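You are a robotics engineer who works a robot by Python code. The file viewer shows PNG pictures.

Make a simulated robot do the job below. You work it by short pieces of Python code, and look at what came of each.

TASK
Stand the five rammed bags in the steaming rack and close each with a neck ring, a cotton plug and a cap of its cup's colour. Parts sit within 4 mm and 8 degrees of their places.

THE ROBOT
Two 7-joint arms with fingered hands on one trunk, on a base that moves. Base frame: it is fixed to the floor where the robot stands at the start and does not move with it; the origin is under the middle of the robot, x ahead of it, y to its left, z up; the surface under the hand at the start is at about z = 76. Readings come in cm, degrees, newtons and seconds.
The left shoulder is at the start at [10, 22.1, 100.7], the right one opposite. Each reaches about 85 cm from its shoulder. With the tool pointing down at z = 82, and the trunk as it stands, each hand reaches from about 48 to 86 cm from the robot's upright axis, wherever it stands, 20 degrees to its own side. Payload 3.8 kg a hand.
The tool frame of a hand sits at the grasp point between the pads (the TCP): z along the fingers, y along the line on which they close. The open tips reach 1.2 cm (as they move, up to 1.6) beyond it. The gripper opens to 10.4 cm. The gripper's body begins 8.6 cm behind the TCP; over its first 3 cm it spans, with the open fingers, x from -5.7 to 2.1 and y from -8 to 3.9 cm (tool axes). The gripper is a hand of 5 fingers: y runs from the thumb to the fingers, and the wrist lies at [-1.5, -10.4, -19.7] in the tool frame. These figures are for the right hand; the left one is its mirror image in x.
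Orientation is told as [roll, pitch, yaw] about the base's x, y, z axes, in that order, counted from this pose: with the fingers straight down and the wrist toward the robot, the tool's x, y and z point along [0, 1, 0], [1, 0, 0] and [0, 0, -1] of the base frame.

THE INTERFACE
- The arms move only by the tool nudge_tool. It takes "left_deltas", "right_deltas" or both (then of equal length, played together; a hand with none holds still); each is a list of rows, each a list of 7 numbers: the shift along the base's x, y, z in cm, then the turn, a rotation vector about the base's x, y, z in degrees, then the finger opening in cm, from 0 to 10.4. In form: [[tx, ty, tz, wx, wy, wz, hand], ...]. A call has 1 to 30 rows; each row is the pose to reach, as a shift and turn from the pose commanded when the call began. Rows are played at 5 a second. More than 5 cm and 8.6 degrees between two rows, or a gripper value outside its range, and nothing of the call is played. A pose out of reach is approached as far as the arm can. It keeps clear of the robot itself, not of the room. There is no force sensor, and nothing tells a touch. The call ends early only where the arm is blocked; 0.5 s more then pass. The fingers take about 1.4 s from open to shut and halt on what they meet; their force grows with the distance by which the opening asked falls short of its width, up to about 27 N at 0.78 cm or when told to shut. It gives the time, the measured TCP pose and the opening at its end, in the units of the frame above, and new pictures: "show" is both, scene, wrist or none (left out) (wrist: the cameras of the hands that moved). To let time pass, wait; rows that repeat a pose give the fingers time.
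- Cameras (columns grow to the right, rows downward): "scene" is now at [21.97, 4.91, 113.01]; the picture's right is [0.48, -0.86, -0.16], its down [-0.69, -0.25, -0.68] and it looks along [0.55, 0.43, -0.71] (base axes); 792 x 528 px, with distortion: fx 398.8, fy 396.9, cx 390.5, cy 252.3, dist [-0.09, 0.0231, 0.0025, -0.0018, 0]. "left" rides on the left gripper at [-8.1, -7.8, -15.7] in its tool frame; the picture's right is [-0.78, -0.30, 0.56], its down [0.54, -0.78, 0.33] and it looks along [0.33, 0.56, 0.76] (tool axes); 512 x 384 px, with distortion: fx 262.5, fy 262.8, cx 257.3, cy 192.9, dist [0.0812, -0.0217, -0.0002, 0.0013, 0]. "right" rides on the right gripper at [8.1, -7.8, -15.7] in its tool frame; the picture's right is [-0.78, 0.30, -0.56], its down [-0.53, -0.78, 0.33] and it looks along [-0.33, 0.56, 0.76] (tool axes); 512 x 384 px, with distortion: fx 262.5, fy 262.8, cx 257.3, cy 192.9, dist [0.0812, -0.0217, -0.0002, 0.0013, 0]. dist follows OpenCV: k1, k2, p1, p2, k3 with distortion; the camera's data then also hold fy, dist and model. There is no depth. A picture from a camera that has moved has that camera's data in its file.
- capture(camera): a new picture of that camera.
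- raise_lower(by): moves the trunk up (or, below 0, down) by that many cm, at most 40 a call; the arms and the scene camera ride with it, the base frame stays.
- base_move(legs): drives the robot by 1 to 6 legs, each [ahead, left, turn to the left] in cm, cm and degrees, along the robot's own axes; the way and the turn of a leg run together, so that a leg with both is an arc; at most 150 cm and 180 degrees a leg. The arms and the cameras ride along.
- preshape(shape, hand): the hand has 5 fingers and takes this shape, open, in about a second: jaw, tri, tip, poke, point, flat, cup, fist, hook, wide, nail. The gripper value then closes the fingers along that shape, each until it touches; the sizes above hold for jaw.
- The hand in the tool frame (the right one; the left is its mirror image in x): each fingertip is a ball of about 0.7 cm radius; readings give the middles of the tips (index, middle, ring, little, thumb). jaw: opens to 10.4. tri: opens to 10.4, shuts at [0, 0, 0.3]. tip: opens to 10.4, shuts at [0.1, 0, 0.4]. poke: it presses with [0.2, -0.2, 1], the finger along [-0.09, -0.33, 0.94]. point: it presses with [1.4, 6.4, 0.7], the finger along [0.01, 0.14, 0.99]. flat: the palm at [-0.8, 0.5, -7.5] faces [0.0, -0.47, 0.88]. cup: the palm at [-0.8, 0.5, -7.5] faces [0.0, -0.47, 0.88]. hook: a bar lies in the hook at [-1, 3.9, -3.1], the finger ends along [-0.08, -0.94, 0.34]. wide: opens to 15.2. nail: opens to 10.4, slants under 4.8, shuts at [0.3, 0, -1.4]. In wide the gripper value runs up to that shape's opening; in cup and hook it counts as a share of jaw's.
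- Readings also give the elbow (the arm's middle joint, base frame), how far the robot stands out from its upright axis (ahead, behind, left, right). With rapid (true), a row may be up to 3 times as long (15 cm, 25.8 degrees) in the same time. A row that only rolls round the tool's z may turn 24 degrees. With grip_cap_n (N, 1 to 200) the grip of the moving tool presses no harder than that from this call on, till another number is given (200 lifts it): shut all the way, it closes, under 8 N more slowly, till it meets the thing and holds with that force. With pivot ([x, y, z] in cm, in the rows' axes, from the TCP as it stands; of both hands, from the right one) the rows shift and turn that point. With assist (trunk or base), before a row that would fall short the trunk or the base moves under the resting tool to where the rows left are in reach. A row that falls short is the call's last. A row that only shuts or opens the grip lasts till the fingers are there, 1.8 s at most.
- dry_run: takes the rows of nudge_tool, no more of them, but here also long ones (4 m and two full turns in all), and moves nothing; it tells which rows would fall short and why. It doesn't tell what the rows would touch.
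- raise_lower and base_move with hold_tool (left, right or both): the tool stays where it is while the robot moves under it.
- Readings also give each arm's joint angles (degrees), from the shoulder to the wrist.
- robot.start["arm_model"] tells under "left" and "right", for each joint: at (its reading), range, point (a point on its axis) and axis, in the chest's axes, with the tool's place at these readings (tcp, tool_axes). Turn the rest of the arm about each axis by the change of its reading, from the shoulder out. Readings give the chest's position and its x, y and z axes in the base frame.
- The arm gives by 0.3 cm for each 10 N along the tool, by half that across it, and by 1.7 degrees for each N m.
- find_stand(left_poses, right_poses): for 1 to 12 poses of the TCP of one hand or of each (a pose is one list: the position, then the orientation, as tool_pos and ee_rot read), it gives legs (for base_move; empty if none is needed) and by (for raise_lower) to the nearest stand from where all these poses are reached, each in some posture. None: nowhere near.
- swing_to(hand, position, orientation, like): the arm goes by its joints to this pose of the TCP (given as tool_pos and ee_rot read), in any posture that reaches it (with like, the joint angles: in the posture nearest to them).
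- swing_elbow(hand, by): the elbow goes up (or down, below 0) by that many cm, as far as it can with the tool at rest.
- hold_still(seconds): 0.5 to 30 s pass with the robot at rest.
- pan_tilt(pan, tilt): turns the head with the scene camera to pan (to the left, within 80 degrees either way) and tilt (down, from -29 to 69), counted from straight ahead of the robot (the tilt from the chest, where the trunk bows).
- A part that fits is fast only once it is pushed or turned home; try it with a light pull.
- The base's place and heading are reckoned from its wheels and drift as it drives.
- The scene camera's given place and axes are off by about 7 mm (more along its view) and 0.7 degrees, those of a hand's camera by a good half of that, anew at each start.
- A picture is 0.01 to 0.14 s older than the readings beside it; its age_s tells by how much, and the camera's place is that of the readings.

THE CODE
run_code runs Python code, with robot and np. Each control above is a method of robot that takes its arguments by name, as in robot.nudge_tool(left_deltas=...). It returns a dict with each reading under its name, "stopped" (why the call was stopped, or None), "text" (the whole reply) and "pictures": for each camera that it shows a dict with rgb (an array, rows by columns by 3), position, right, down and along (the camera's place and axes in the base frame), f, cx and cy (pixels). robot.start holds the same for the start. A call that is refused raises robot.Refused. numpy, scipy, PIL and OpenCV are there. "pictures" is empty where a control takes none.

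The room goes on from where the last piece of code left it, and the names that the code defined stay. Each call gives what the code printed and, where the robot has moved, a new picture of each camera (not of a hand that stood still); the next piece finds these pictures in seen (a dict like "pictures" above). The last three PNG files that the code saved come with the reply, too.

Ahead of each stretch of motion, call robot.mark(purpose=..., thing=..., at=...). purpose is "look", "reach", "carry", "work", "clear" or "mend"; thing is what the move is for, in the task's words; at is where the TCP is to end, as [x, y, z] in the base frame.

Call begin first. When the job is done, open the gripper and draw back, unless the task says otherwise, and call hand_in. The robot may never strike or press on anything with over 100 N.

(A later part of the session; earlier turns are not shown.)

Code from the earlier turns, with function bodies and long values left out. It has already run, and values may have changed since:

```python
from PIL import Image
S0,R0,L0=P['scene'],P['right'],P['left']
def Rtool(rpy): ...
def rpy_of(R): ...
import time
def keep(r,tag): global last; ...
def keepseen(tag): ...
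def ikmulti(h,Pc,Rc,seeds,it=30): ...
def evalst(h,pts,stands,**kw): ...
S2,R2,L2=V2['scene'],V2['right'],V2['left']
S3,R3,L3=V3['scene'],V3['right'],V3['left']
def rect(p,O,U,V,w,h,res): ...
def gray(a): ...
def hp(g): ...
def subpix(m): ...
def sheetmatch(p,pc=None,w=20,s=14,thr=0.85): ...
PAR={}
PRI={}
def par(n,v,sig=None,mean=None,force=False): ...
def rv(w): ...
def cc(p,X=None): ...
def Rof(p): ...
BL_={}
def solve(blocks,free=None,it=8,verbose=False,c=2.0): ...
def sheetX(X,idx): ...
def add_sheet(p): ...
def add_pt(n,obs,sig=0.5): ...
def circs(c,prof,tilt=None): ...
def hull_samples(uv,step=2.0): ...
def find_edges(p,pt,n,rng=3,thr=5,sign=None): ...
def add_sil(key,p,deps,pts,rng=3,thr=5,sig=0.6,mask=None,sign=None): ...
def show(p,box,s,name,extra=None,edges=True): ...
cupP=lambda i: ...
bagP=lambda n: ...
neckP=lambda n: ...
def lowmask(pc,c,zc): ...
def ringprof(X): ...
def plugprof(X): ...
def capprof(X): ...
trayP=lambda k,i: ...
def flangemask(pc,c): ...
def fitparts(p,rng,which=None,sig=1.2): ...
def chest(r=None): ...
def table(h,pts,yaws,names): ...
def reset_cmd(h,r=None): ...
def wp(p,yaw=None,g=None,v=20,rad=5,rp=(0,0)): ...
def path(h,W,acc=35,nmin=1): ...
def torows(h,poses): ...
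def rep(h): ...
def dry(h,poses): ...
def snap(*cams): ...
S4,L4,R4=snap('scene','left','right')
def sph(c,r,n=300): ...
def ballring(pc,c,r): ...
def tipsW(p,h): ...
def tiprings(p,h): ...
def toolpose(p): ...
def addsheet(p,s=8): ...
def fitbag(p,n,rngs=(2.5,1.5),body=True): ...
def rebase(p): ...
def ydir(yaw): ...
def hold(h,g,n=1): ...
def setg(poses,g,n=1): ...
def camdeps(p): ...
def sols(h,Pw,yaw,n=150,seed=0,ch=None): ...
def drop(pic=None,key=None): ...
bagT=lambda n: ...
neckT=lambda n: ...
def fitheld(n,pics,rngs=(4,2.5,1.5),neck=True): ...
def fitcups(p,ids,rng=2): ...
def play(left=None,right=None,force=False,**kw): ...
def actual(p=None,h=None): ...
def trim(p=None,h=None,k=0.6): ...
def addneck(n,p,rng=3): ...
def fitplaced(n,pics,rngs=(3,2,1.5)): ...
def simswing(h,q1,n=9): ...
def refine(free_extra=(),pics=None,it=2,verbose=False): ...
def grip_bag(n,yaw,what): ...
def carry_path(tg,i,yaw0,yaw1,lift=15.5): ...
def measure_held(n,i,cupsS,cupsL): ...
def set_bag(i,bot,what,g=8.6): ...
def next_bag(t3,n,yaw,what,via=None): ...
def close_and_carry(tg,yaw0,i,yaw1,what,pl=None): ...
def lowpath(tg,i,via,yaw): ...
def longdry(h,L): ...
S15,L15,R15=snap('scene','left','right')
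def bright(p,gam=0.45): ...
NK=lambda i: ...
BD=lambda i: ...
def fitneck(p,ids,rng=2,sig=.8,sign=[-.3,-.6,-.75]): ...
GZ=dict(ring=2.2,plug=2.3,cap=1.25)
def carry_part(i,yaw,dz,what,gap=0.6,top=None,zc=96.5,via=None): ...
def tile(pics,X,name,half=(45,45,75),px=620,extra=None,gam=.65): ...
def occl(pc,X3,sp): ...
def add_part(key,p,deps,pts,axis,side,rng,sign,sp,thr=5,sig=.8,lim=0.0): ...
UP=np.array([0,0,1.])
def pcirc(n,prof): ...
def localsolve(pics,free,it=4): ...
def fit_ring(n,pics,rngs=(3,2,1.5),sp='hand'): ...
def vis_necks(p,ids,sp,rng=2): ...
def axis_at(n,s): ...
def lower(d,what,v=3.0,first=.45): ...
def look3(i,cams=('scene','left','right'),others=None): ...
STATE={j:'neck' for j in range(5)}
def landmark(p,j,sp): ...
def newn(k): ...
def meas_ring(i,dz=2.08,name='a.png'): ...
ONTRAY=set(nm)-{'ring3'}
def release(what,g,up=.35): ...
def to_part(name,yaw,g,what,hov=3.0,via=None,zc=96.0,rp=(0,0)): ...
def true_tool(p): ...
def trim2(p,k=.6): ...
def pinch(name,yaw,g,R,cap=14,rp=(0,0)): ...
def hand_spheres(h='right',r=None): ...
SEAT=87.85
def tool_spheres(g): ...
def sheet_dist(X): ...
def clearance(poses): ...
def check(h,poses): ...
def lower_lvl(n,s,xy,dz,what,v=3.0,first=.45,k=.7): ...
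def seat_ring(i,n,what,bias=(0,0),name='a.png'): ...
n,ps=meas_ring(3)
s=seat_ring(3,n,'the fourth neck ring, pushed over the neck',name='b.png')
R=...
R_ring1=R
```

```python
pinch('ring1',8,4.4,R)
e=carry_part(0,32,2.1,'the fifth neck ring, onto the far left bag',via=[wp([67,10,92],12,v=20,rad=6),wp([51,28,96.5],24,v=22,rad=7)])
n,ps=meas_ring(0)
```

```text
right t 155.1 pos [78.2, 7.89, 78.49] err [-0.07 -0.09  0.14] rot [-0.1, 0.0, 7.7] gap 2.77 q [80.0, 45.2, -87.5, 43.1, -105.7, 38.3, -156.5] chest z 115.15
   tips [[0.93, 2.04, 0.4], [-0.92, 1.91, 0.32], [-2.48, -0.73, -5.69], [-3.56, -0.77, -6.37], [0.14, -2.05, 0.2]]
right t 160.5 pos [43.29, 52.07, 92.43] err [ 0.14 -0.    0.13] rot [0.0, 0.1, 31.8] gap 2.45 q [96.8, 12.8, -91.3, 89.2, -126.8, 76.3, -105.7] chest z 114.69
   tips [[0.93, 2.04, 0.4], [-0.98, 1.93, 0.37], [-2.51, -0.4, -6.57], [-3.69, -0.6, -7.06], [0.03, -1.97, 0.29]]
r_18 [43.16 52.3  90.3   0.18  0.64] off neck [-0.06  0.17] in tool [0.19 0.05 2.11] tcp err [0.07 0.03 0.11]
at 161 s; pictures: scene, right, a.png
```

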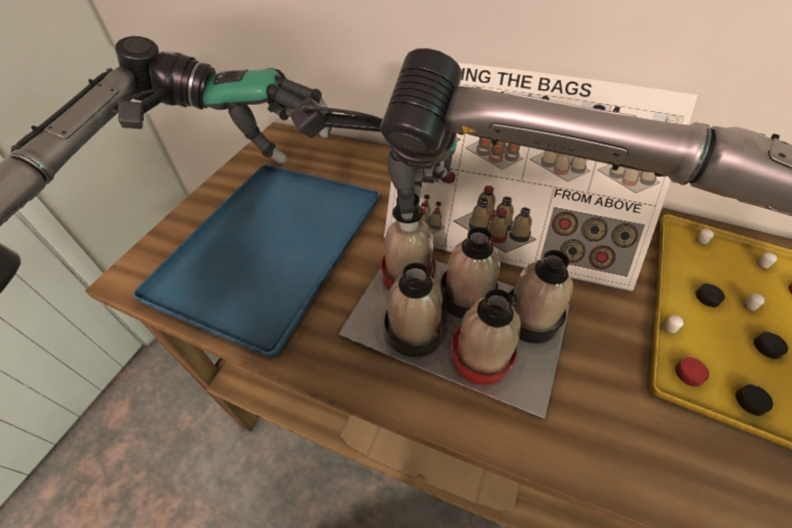

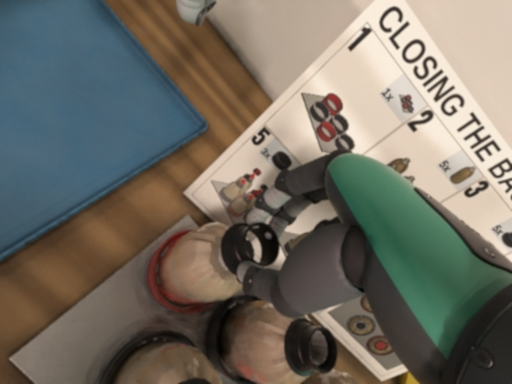

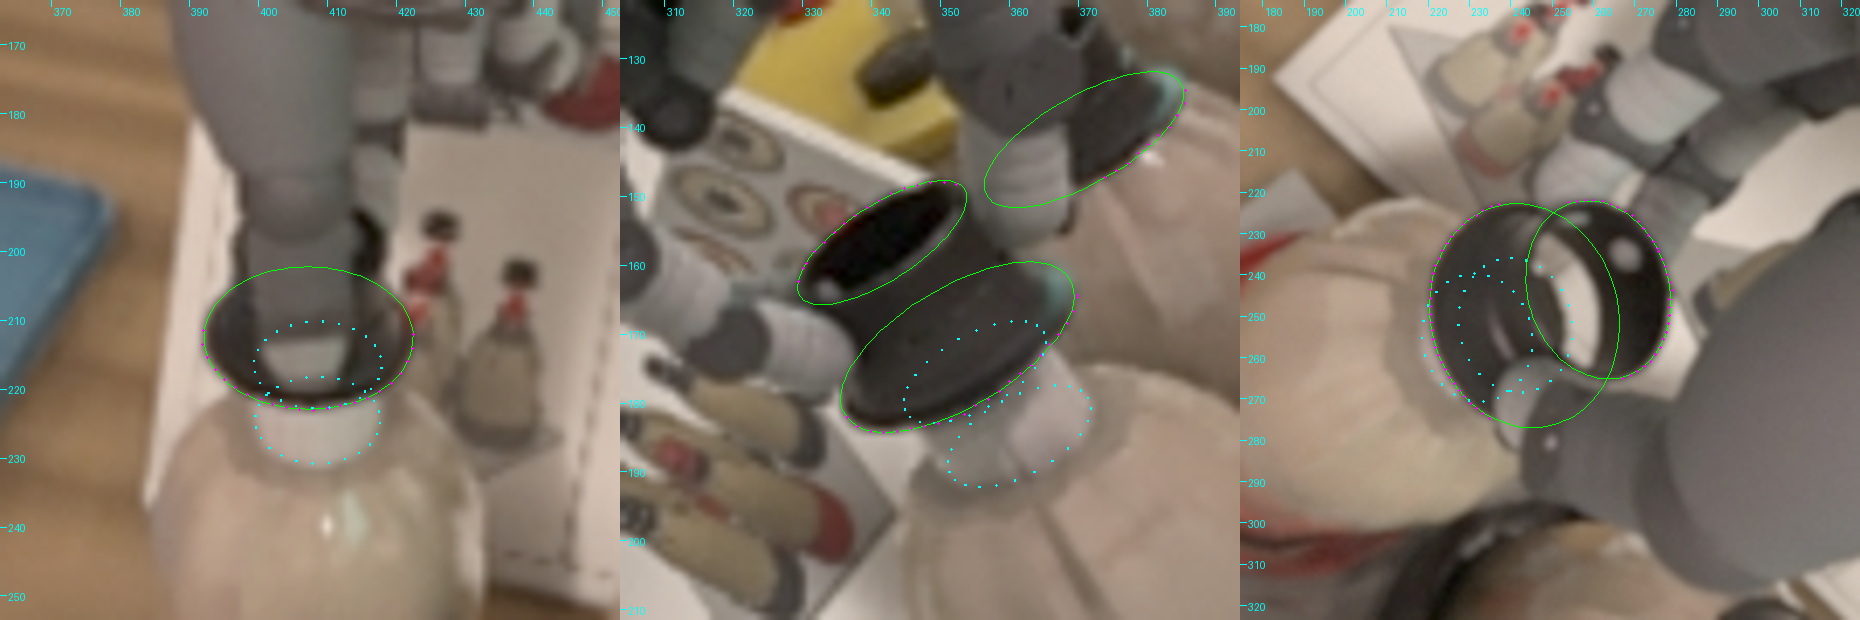

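```python
s=seat_ring(0,n,'the fifth neck ring, pushed over the neck',name='b.png')
par('tray',[66,3.8,9.3,18.4,13.7,77.5,0.15],[2,2,3,2,2,.5,.2],force=True)
def trayout(X,inset=0,top_only=False):
    cx,cy,th,a,b,zt,s=X['tray'];out=[];rr=0.9
    for z,sh in([(zt-.1,inset)] if top_only else [(zt-.1,0),(76.0,s)]):
        for sx,sy,a0 in((1,1,0),(-1,1,90),(-1,-1,180),(1,-1,270)):
            an=np.radians(a0+np.linspace(0,90,7));out.append(np.c_[sx*(a-rr)+(rr-sh)*np.cos(an),sy*(b-rr)+(rr-sh)*np.sin(an),np.full(7,z)])
    return np.vstack(out)@rv(np.array([0,0,th])).T+[cx,cy,0]
tp=[R0,R2,R4,S0,S3,L2,S15]
for rng in(8,4,2):
    for p in tp: add_sil('tray',p,['tray'],trayout,rng,thr=4,sig=1.2,sign=[-.4,-.7,.55])
    sd=solve([b for k,b in BL_.items() if k[0]=='tray'],free=['tray'])
print(PAR['tray'],sd)
cx,cy,th,a,b,zt,s_=PAR['tray'];Rz=rv(np.array([0,0,th]))[:2,:2]
for k in sorted(ONTRAY):
    q=Rz.T@(PAR[k]-[cx,cy]);print(k,PAR[k],'to far/near/left/right outer edge',np.array([a-q[0],a+q[0],b-q[1],b+q[1]]))
im=[np.asarray(show(p,(0,0,512,384),1.8,None,extra=[trayout(PAR,0,True)])) for p in(R4,R_ring1)]
for p,i in zip((R4,R_ring1),(0,1)):
    q=trayout(PAR,0,True);q=np.vstack([np.linspace(u,v,40) for u,v in zip(q,np.roll(q,-1,0))]);im[i]=np.asarray(show(p,(0,0,512,384),1.9,None,extra=[q[((q-cc(p)['position'])@cc(p)['Rm'][2])>0.6*np.linalg.norm(q-cc(p)['position'],axis=1)]]))
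Image.fromarray(np.hstack(im)).save('a.png')
```

```text
right t 162.0 pos [43.19, 51.86, 89.91] err [-0.03 -0.04  0.51] rot [0.2, -0.2, 31.9] gap 2.57 q [94.8, 13.1, -93.2, 89.1, -129.5, 74.0, -104.2] chest z 114.69
   tips [[0.89, 1.88, 0.4], [-1.05, 1.83, 0.31], [-2.51, -0.4, -6.57], [-3.69, -0.6, -7.06], [-0.04, -1.97, 0.31]]
r_19 [43.24 52.08 87.93 -0.1   0.06] off neck [ 0.01 -0.04] in tool [0.14 0.07 2.04] tcp err [0.04 0.01 0.57]
[66.24  3.74  9.14 19.03 13.97 77.44  0.3 ] {'tray': array([0.06, 0.01, 0.1 , 0.05, 0.04, 0.07, 0.02])}
cap0 [77.41 -2.91] to far/near/left/right outer edge [ 9.05 29.   22.3   5.63]
cap1 [67.1  10.26] to far/near/left/right outer edge [17.14 20.92  7.66 20.28]
cap2 [62.48  1.25] to far/near/left/right outer edge [23.14 14.92 15.83 12.11]
cap3 [51.33 10.36] to far/near/left/right outer edge [32.69  5.37  5.06 22.88]
cap4 [51.83  2.6 ] to far/near/left/right outer edge [33.43  4.63 12.8  15.14]
plug0 [80.35 13.09] to far/near/left/right outer edge [ 3.61 34.45  6.98 20.96]
plug1 [80.61  2.98] to far/near/left/right outer edge [ 4.96 33.1  17.   10.94]
plug2 [69.17  4.28] to far/near/left/right outer edge [16.05 22.01 13.9  14.04]
plug3 [57.38 14.38] to far/near/left/right outer edge [26.08 11.98  2.05 25.89]
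plug4 [ 51.13 -10.55] to far/near/left/right outer edge [36.21  1.85 25.68  2.26]
at 162 s; pictures: scene, right, b.png, a.png
```

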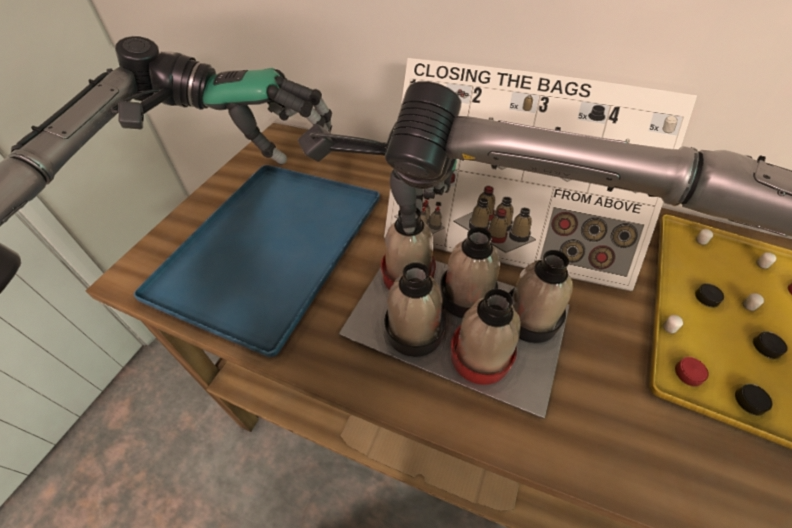

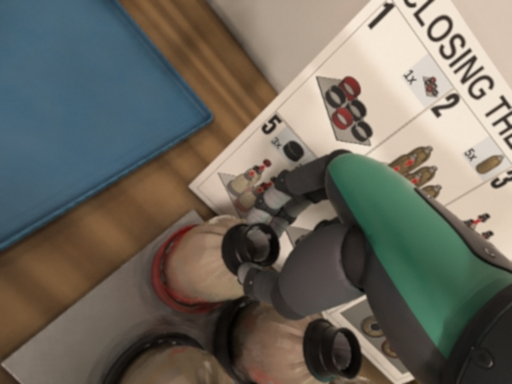

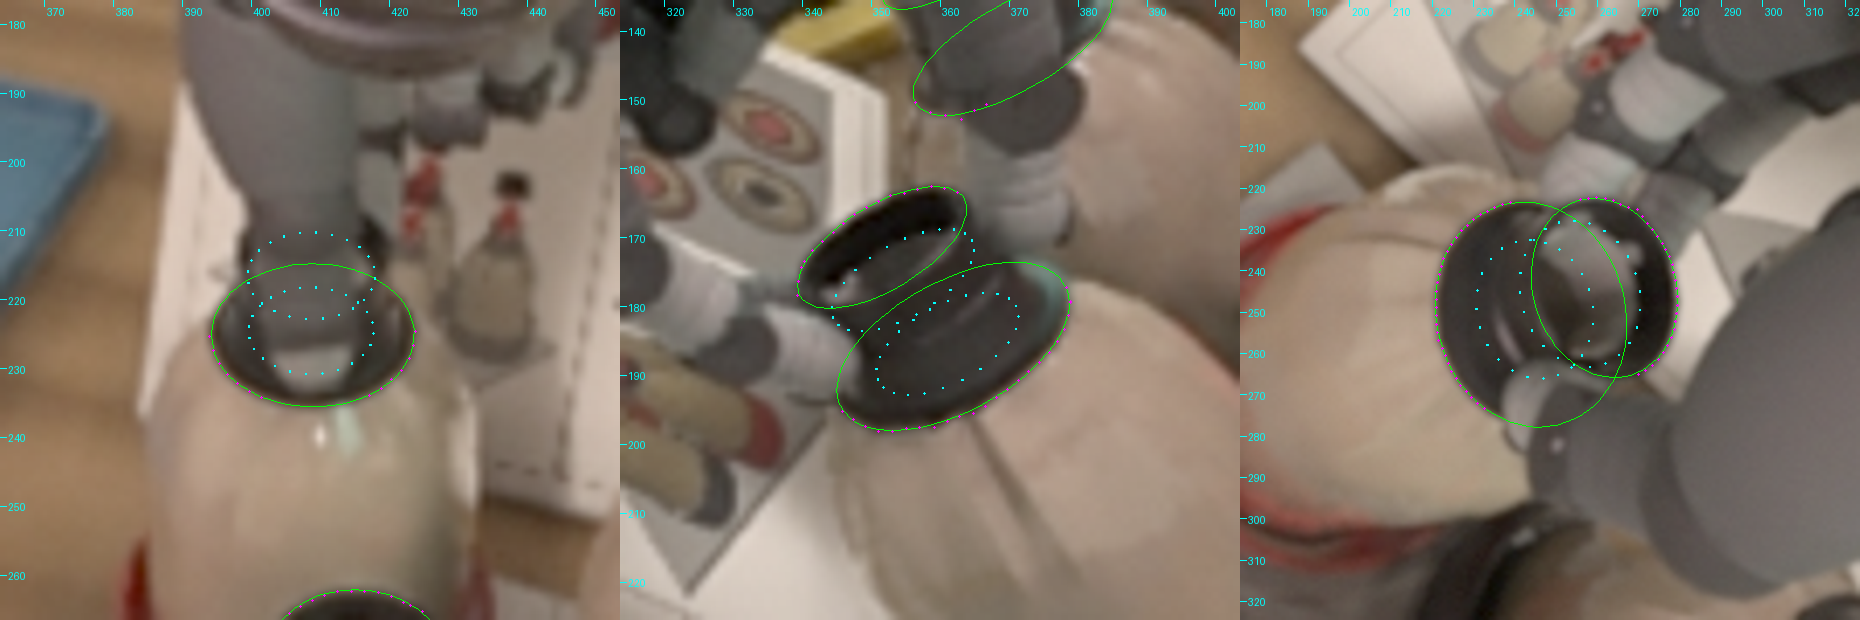

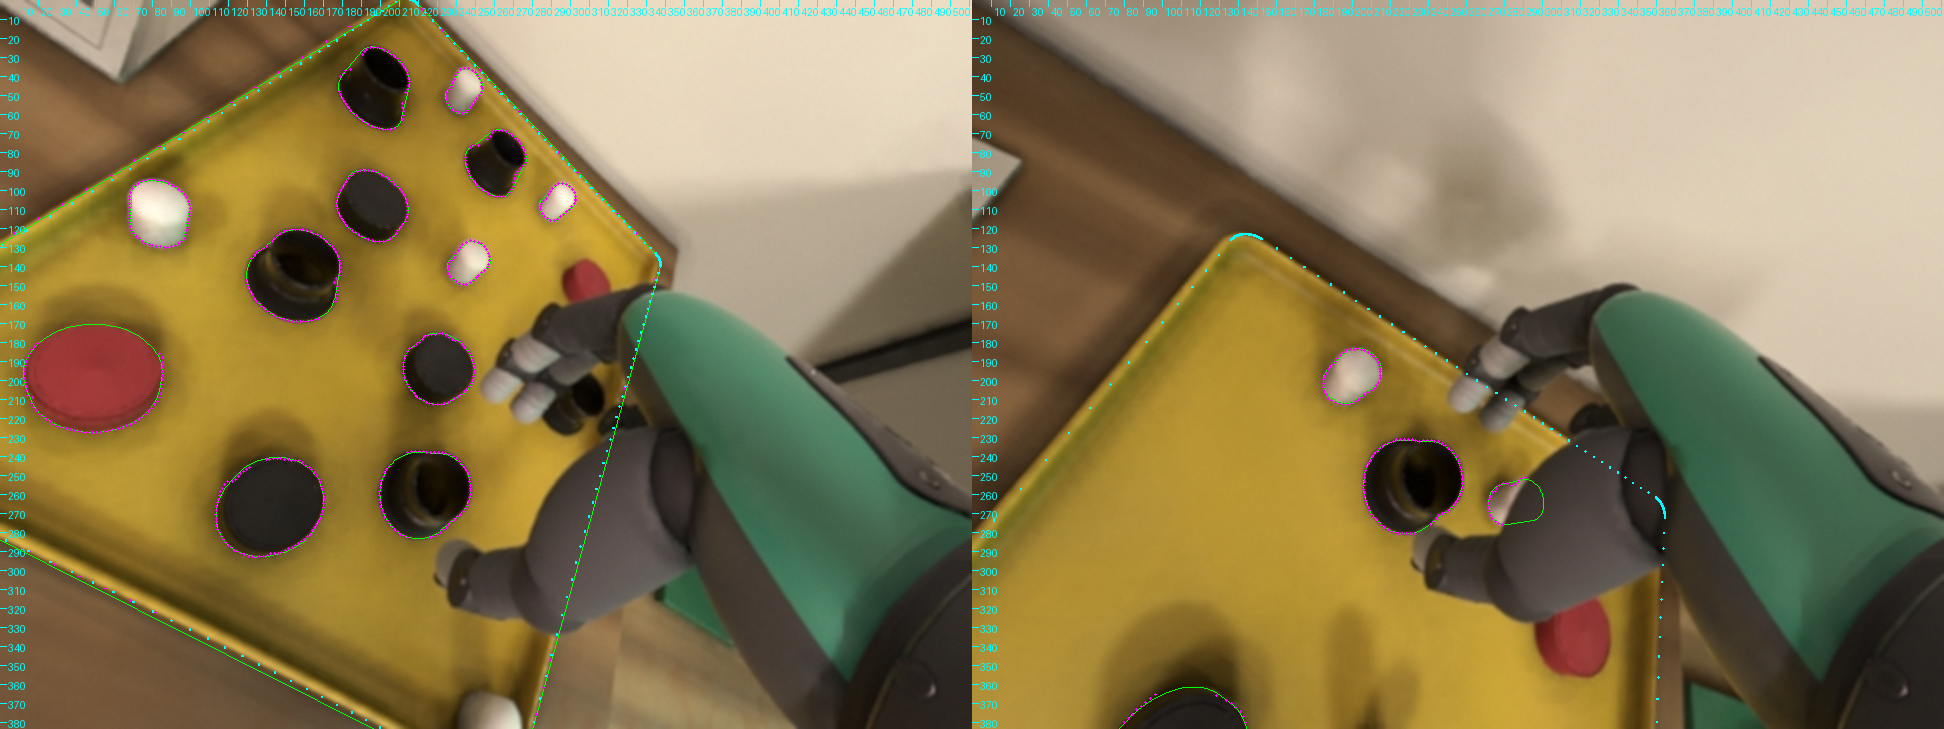

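```python
GZ['plug']=2.22
release('the fifth neck ring',4.4,up=.45)
R,tc,Rt=to_part('plug3',0,3.4,'the first cotton plug',via=[wp([51,28,96],15,3.4,v=22,rad=8)])
S,L=snap('scene','left')
for p in(S,L):
    addsheet(p);[landmark(p,j,None) for j in range(5)]
for j in range(5): PRI['RG%d'%j]=(np.r_[PAR['N%d'%j],87.88,0,0],np.array([.15,.15,.05,.5,.5]))
t0=time.time();sd=refine(verbose=True);print(time.time()-t0)
for j in range(5): print(j,PAR['RG%d'%j],'ring-neck',PAR['RG%d'%j][:2]-PAR['N%d'%j],'ring-cup',PAR['RG%d'%j][:2]-PAR['cup%d'%j])
print(PAR['m_right'],PAR['m_left'],PAR['m_scene'],PAR['trayZ'],PAR['neckZ'],PAR['plug3'])
a=show(S,(370,190,590,390),4.5,None);b=show(L,(312,50,512,250),4.5,None);Image.fromarray(np.hstack([a,b])).save('b.png')
```

```text
right t 167.3 pos [57.29, 14.3, 81.57] err [ 0.01 -0.08  0.1 ] rot [-0.1, 0.0, -0.1] gap 3.53 q [83.9, 69.9, -96.2, 111.7, -140.6, 64.3, -97.0] chest z 115.1
   tips [[0.81, 2.4, 0.38], [-0.93, 2.4, 0.36], [-2.54, -0.66, -5.61], [-3.73, -0.77, -6.23], [0.01, -2.45, 0.23]]
plug3 [57.38 14.38] -> [57.38 14.37] vis 2 cam tcp err [ 0.07 -0.02  0.04] [ 0.07  0.16 -0.04]
n 26709 median|r| 0.1865167306789317 step 0.06145146722267994
9.452889204025269
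0 [43.26 52.01 87.9  -0.05 -0.01] ring-neck [ 0.   -0.03] ring-cup [ 0.07 -0.06]
1 [44.92 42.09 87.91 -0.07 -0.22] ring-neck [-0.04  0.02] ring-cup [-0.06 -0.15]
2 [46.74 32.37 87.88  0.06  0.35] ring-neck [-0.12 -0.02] ring-cup [-0.2  -0.05]
3 [35.07 45.41 87.89  0.07 -0.11] ring-neck [-0.07 -0.01] ring-cup [-0.13 -0.06]
4 [37.1  35.52 87.88  0.41 -0.21] ring-neck [-0.01  0.1 ] ring-cup [-0.09 -0.16]
[-0.22 -0.35 -0.1  -0.05  0.23 -0.08] [-0.35 -0.39  0.34 -0.46 -0.54  0.27] [ 0.57 -0.53 -0.61 -0.15 -0.01 -0.12] [76.31] [89.63] [57.39 14.36]
at 167 s; pictures: scene, right, a.png, b.png
```

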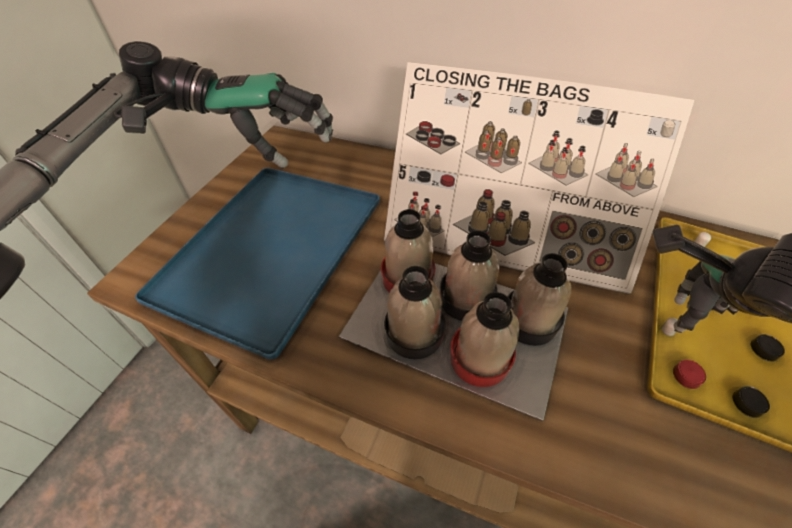

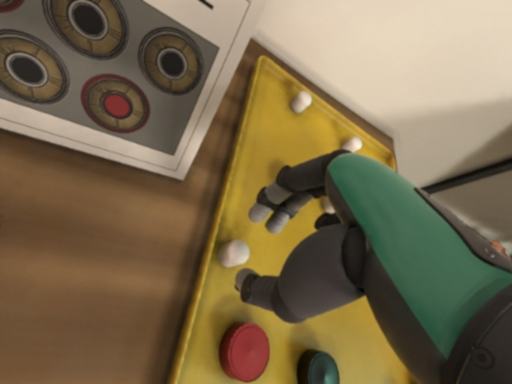

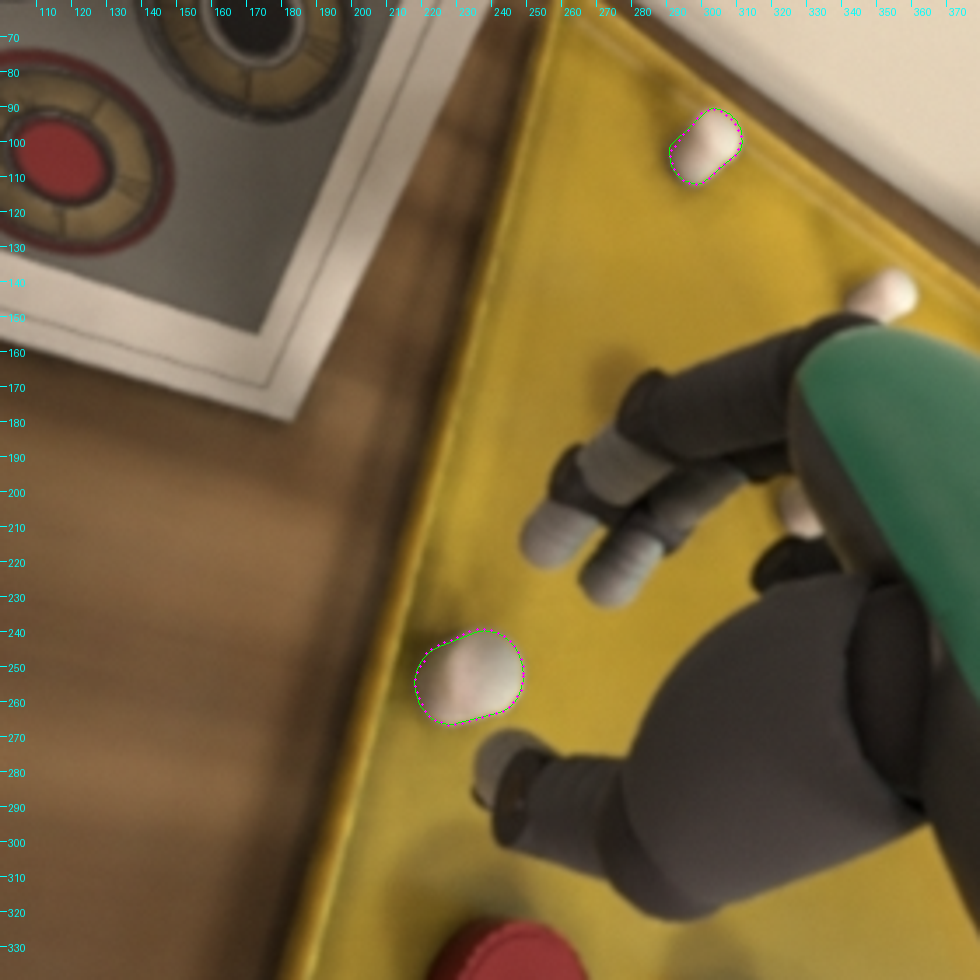

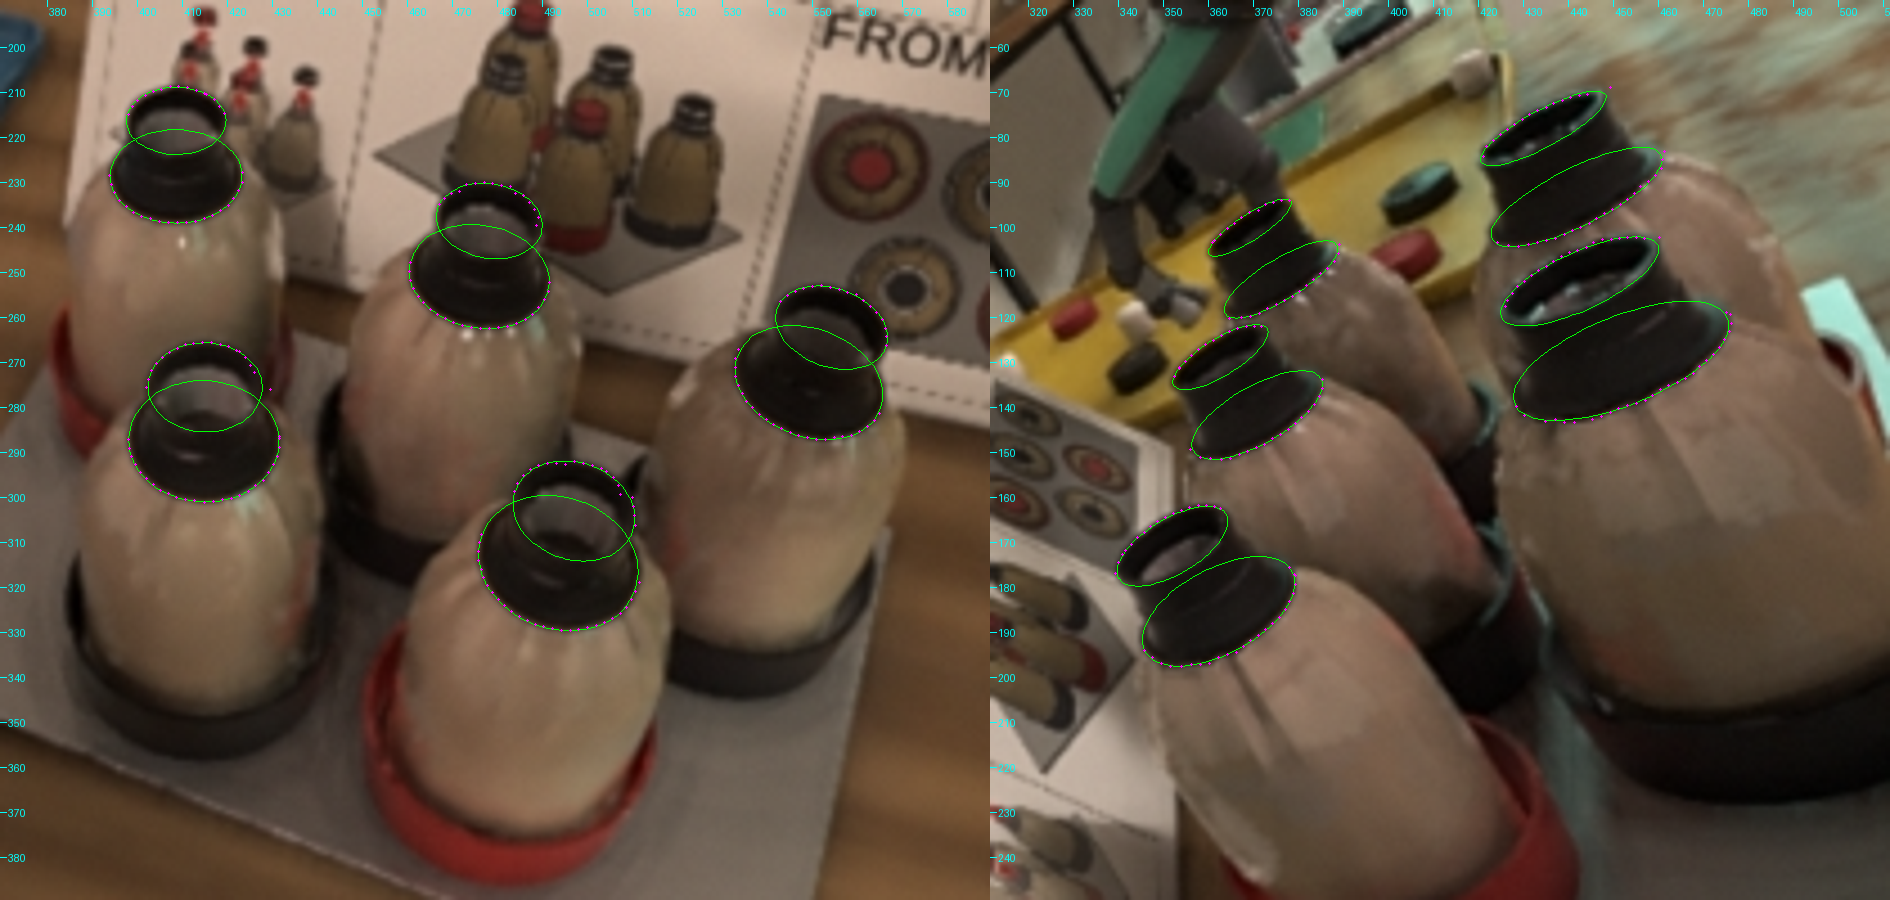

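```python
GZ['plug']=2.18
pinch('plug3',0,3.2,R,cap=8)
R2_,S2_=snap('right','scene')
for rng in(3,1.5): fitparts(R2_,rng,which=['cap3','plug0'],sig=1.5)
addsheet(R2_);localsolve([R2_],[]);print(true_tool(R2_)[0],actual(R2_))
show(bright(R2_,.8),(200,180,320,300),8,'a.png',extra=[trayP('plug',3)(PAR)[::2]])
```

```text
right t 169.7 pos [57.31, 14.31, 78.63] err [ 0.02 -0.05  0.14] rot [-0.1, 0.0, -0.2] gap 1.52 q [80.8, 68.1, -97.3, 109.2, -144.1, 61.8, -94.3] chest z 115.1
   tips [[0.98, 1.46, 0.38], [-0.92, 1.4, 0.37], [-2.48, -0.71, -5.49], [-3.66, -0.87, -6.16], [-0.02, -1.43, 0.19]]
[57.27 14.43 78.59] (array([57.34, 14.36, 78.64]), array([-0.05,  0.03, -0.17]))
at 170 s; pictures: scene, right, a.png
```

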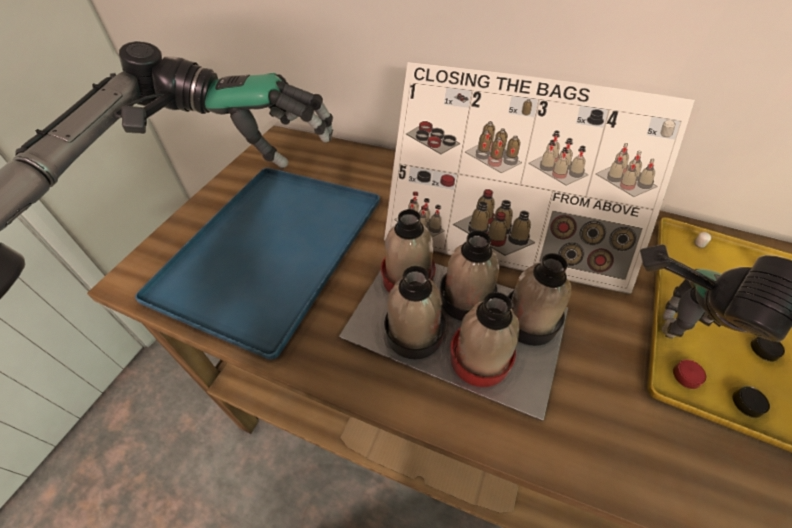

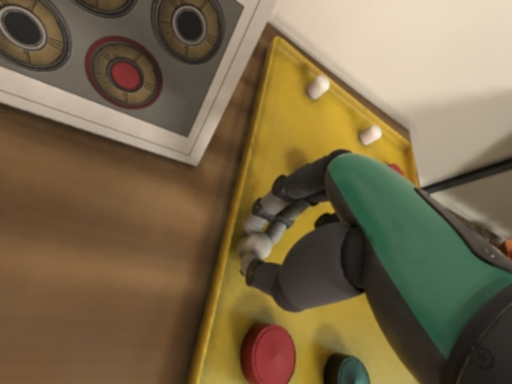

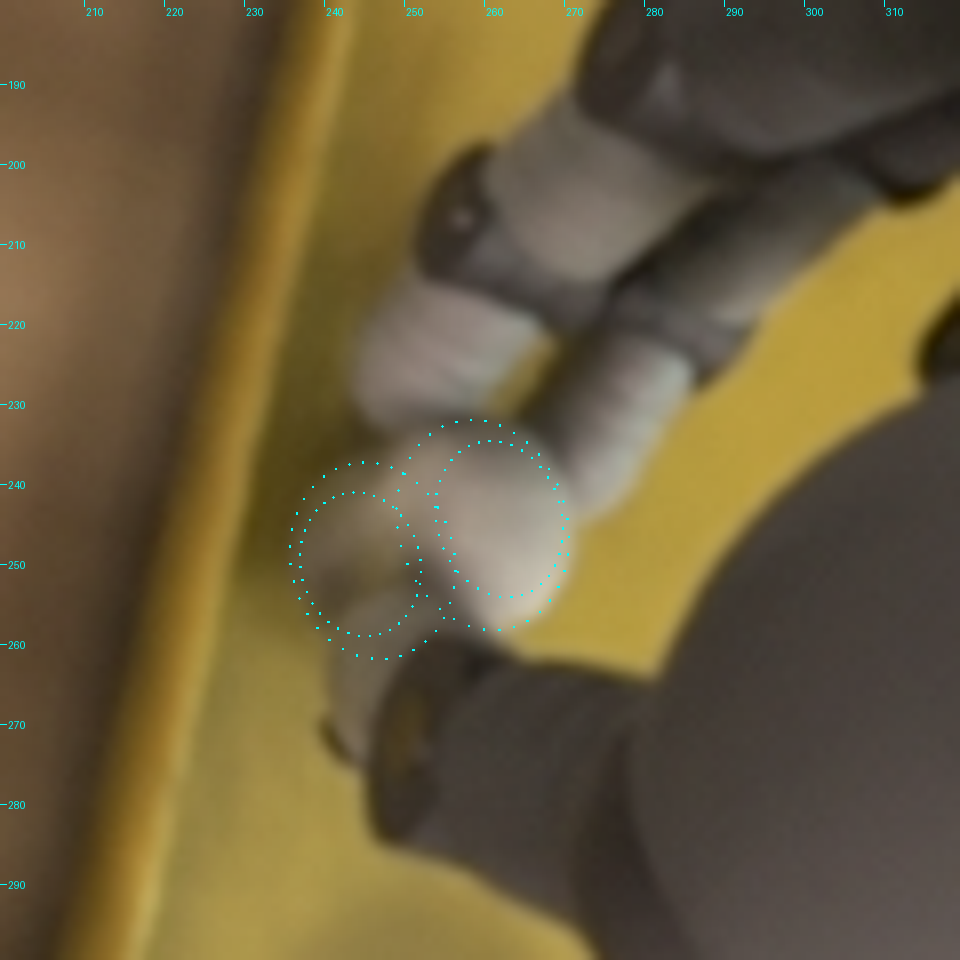

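```python
RTOP=87.89+2.42
e=carry_part(2,30,2.3,'the first cotton plug, into the far right bag',gap=.5,top=RTOP,zc=97)
ps=look3(-1);t,e_=actual(ps[2])
par('p0',[*(t+0.1*ydir(30)-[0,0,2.3]),0,0],[.3,.3,.3,3,3],force=True)
PLUGP=[(0,.7),(.25,.95),(2.18,.95),(2.43,.7)]
tile(ps,t-[0,0,1.5],'a.png',half=(30,30,50),gam=.8,extra=[pcirc('p0',PLUGP)(PAR)[::4]])
tile(ps,t-[0,0,1.5],'b.png',half=(30,30,50),gam=.8)
```

```text
right t 173.4 pos [46.62, 32.36, 92.98] err [-0.15  0.01 -0.13] rot [0.1, 0.1, 29.7] gap 1.33 q [96.9, 51.8, -90.9, 121.5, -126.2, 73.9, -109.9] chest z 114.74
   tips [[0.8, 1.39, 0.43], [-0.76, 1.4, 0.46], [-2.5, -0.52, -6.6], [-3.66, -0.52, -7.01], [-0.06, -1.35, 0.34]]
at 173 s; pictures: scene, right, a.png, b.png
```

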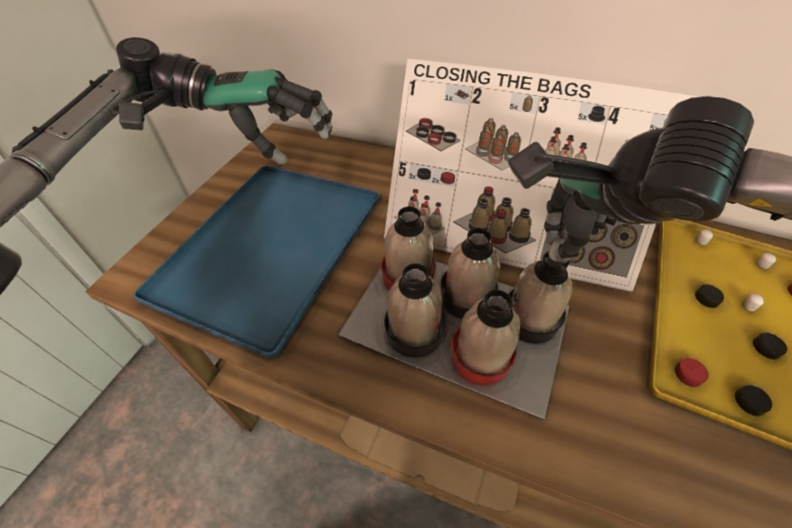

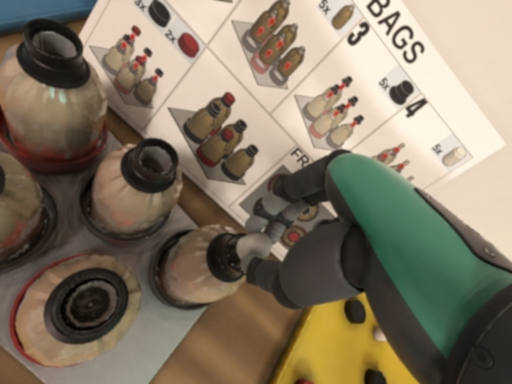

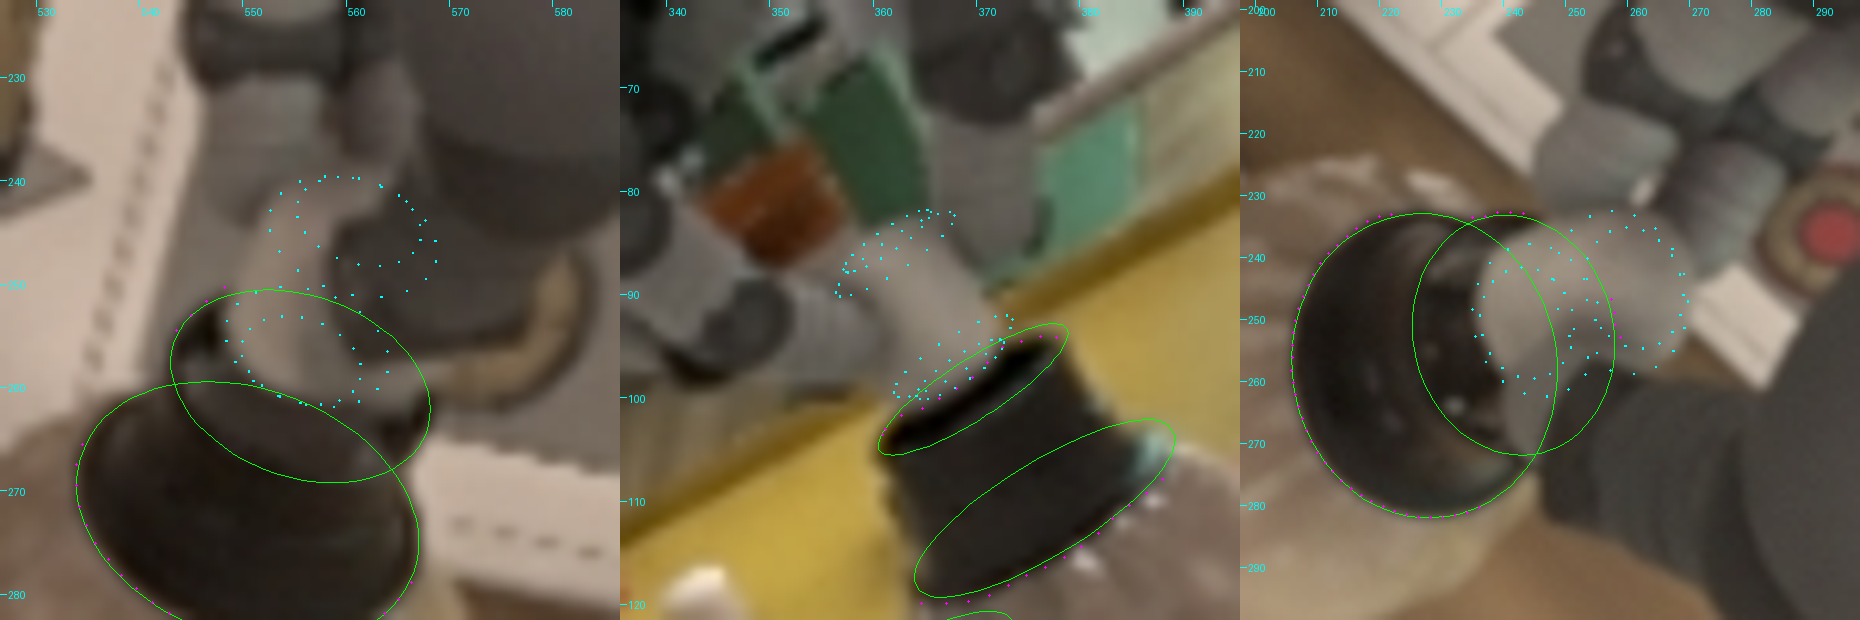

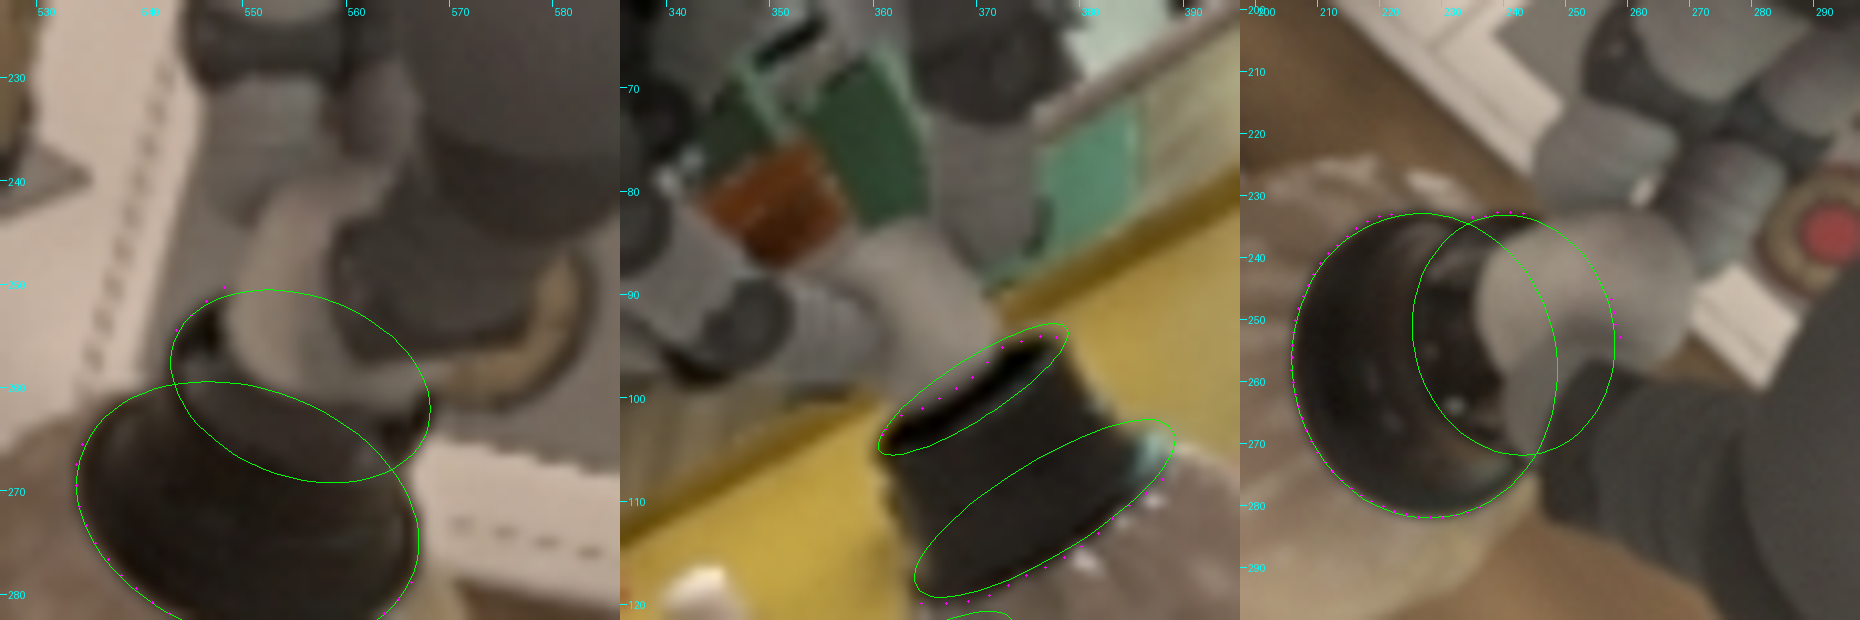

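```python
WH=[-.3,-.6,-.75]
def fit_plug(n,pics,rngs=(3,2,1.5),sp='hand'):
    sp=hand_spheres() if isinstance(sp,str) else sp
    for rng in rngs:
        for p in pics:
            k=1.4 if p['cam']=='right' else .9
            add_part(n+'b',p,[n],pcirc(n,PLUGP),UP,-1,rng*k,WH,sp,lim=-.2,thr=4)
            add_part(n+'t',p,[n],pcirc(n,PLUGP),UP,1,rng*k,None,sp,lim=.2,thr=3,sig=1.2)
        sd=localsolve(pics,[n])
    return sd[n]
for p in ps: drop(p,'RG2t')
localsolve(ps,[])
print(fit_plug('p0',ps),PAR['p0'],'neck',PAR['N2'],'ring',PAR['RG2'][:2],'in tool',Rtool(e_).T@(PAR['p0'][:3]-true_tool(ps[2])[0]),true_tool(ps[2])[0])
tile(ps,t-[0,0,1.5],'a.png',half=(30,30,50),gam=.8)
```

```text
[0.05 0.03 0.04 0.99 1.66] [46.8  32.54 90.76  3.31  0.37] neck [46.86 32.4 ] ring [46.74 32.37] in tool [0.01 0.19 2.27] [46.65 32.44 93.03]
at 173 s; pictures: a.png
```

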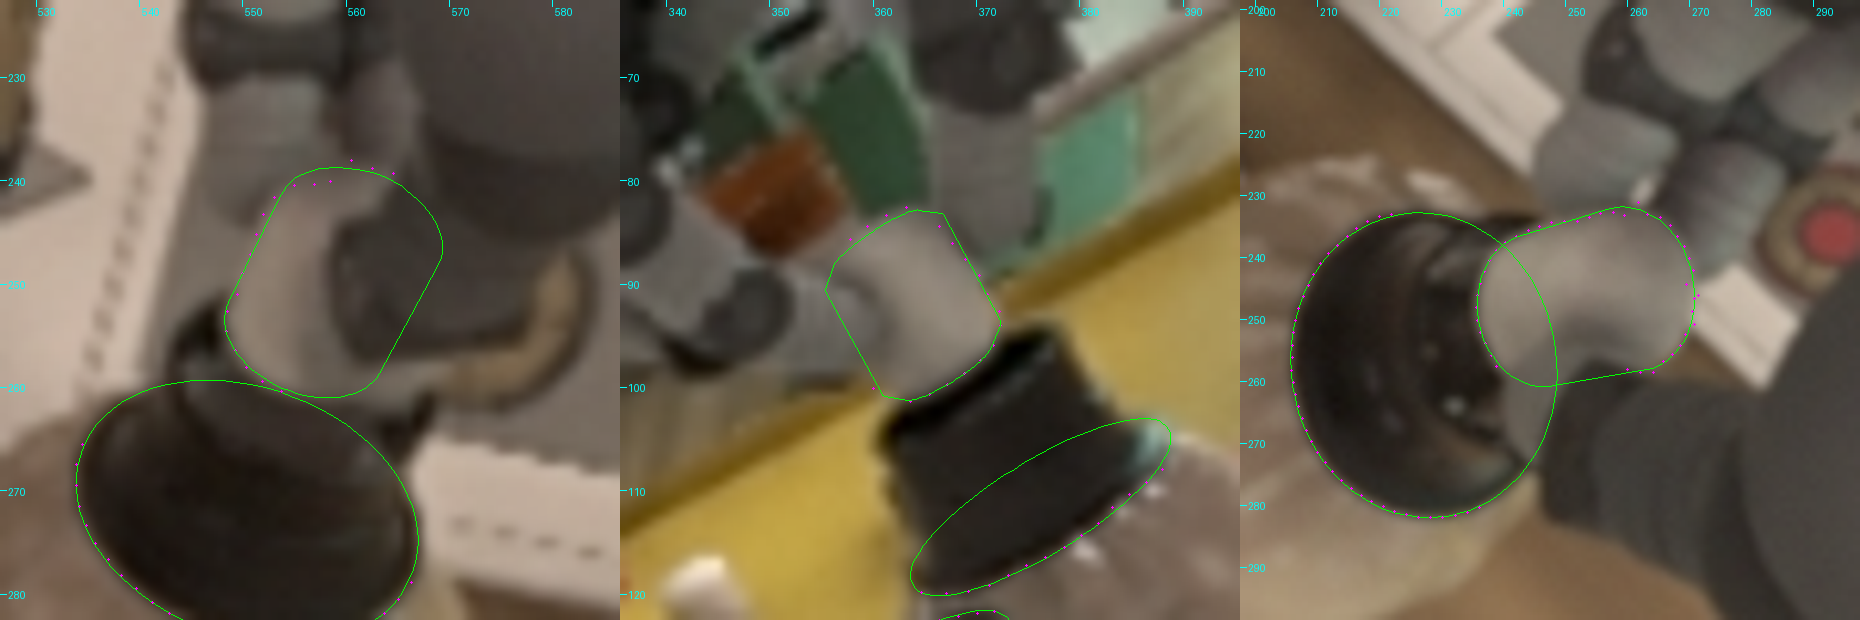

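```python
def plug_target(i): return 0.65*PAR['N%d'%i]+0.35*PAR['RG%d'%i][:2]
tz=true_tool(ps[2])[0][2]
t3=lower_lvl('p0',0.3,plug_target(2),91.45-tz,'the first cotton plug, pushed into the neck',v=2.2,first=.5,k=.5)
STATE[2]='plug'
def meas_plug(i,dz=2.28,name='a.png',keep_top=False):
    old=STATE[i];STATE[i]='plug';ps=look3(-1);STATE[i]=old;localsolve(ps,[]);t,R_=true_tool(ps[2]);e_=rpy_of(R_);n=newn('p');par(n,[*(t+R_@[0,.12,dz]),0,0],[.2,.2,.2,2.5,2.5],force=True)
    return ps,t,R_,n
ps,t,R_,n=meas_plug(2)
sp=hand_spheres()
for rng in(3,2,1.5):
    for p in ps: add_part(n+'t',p,[n],pcirc(n,PLUGP),UP,1,rng,None,sp,lim=-.1,thr=3,sig=1.2)
    localsolve(ps,[n])
print(PAR[n],t,R_.T@(PAR[n][:3]-t));tile(ps,t-[0,0,1.5],'a.png',half=(30,30,50),gam=.8)
```

```text
right t 174.7 pos [46.89, 32.32, 91.54] err [0.11 0.06 0.01] rot [-1.4, 0.4, 29.8] gap 1.34 q [95.9, 50.8, -92.2, 120.7, -128.3, 74.1, -109.6] chest z 114.75
   tips [[0.8, 1.39, 0.43], [-0.78, 1.46, 0.3], [-2.5, -0.52, -6.6], [-3.66, -0.52, -7.01], [-0.06, -1.35, 0.34]]
[46.98 32.39 89.36  0.18  0.34] [46.81 32.37 91.59] [-0.02  0.17  2.23]
at 175 s; pictures: scene, right, a.png
```

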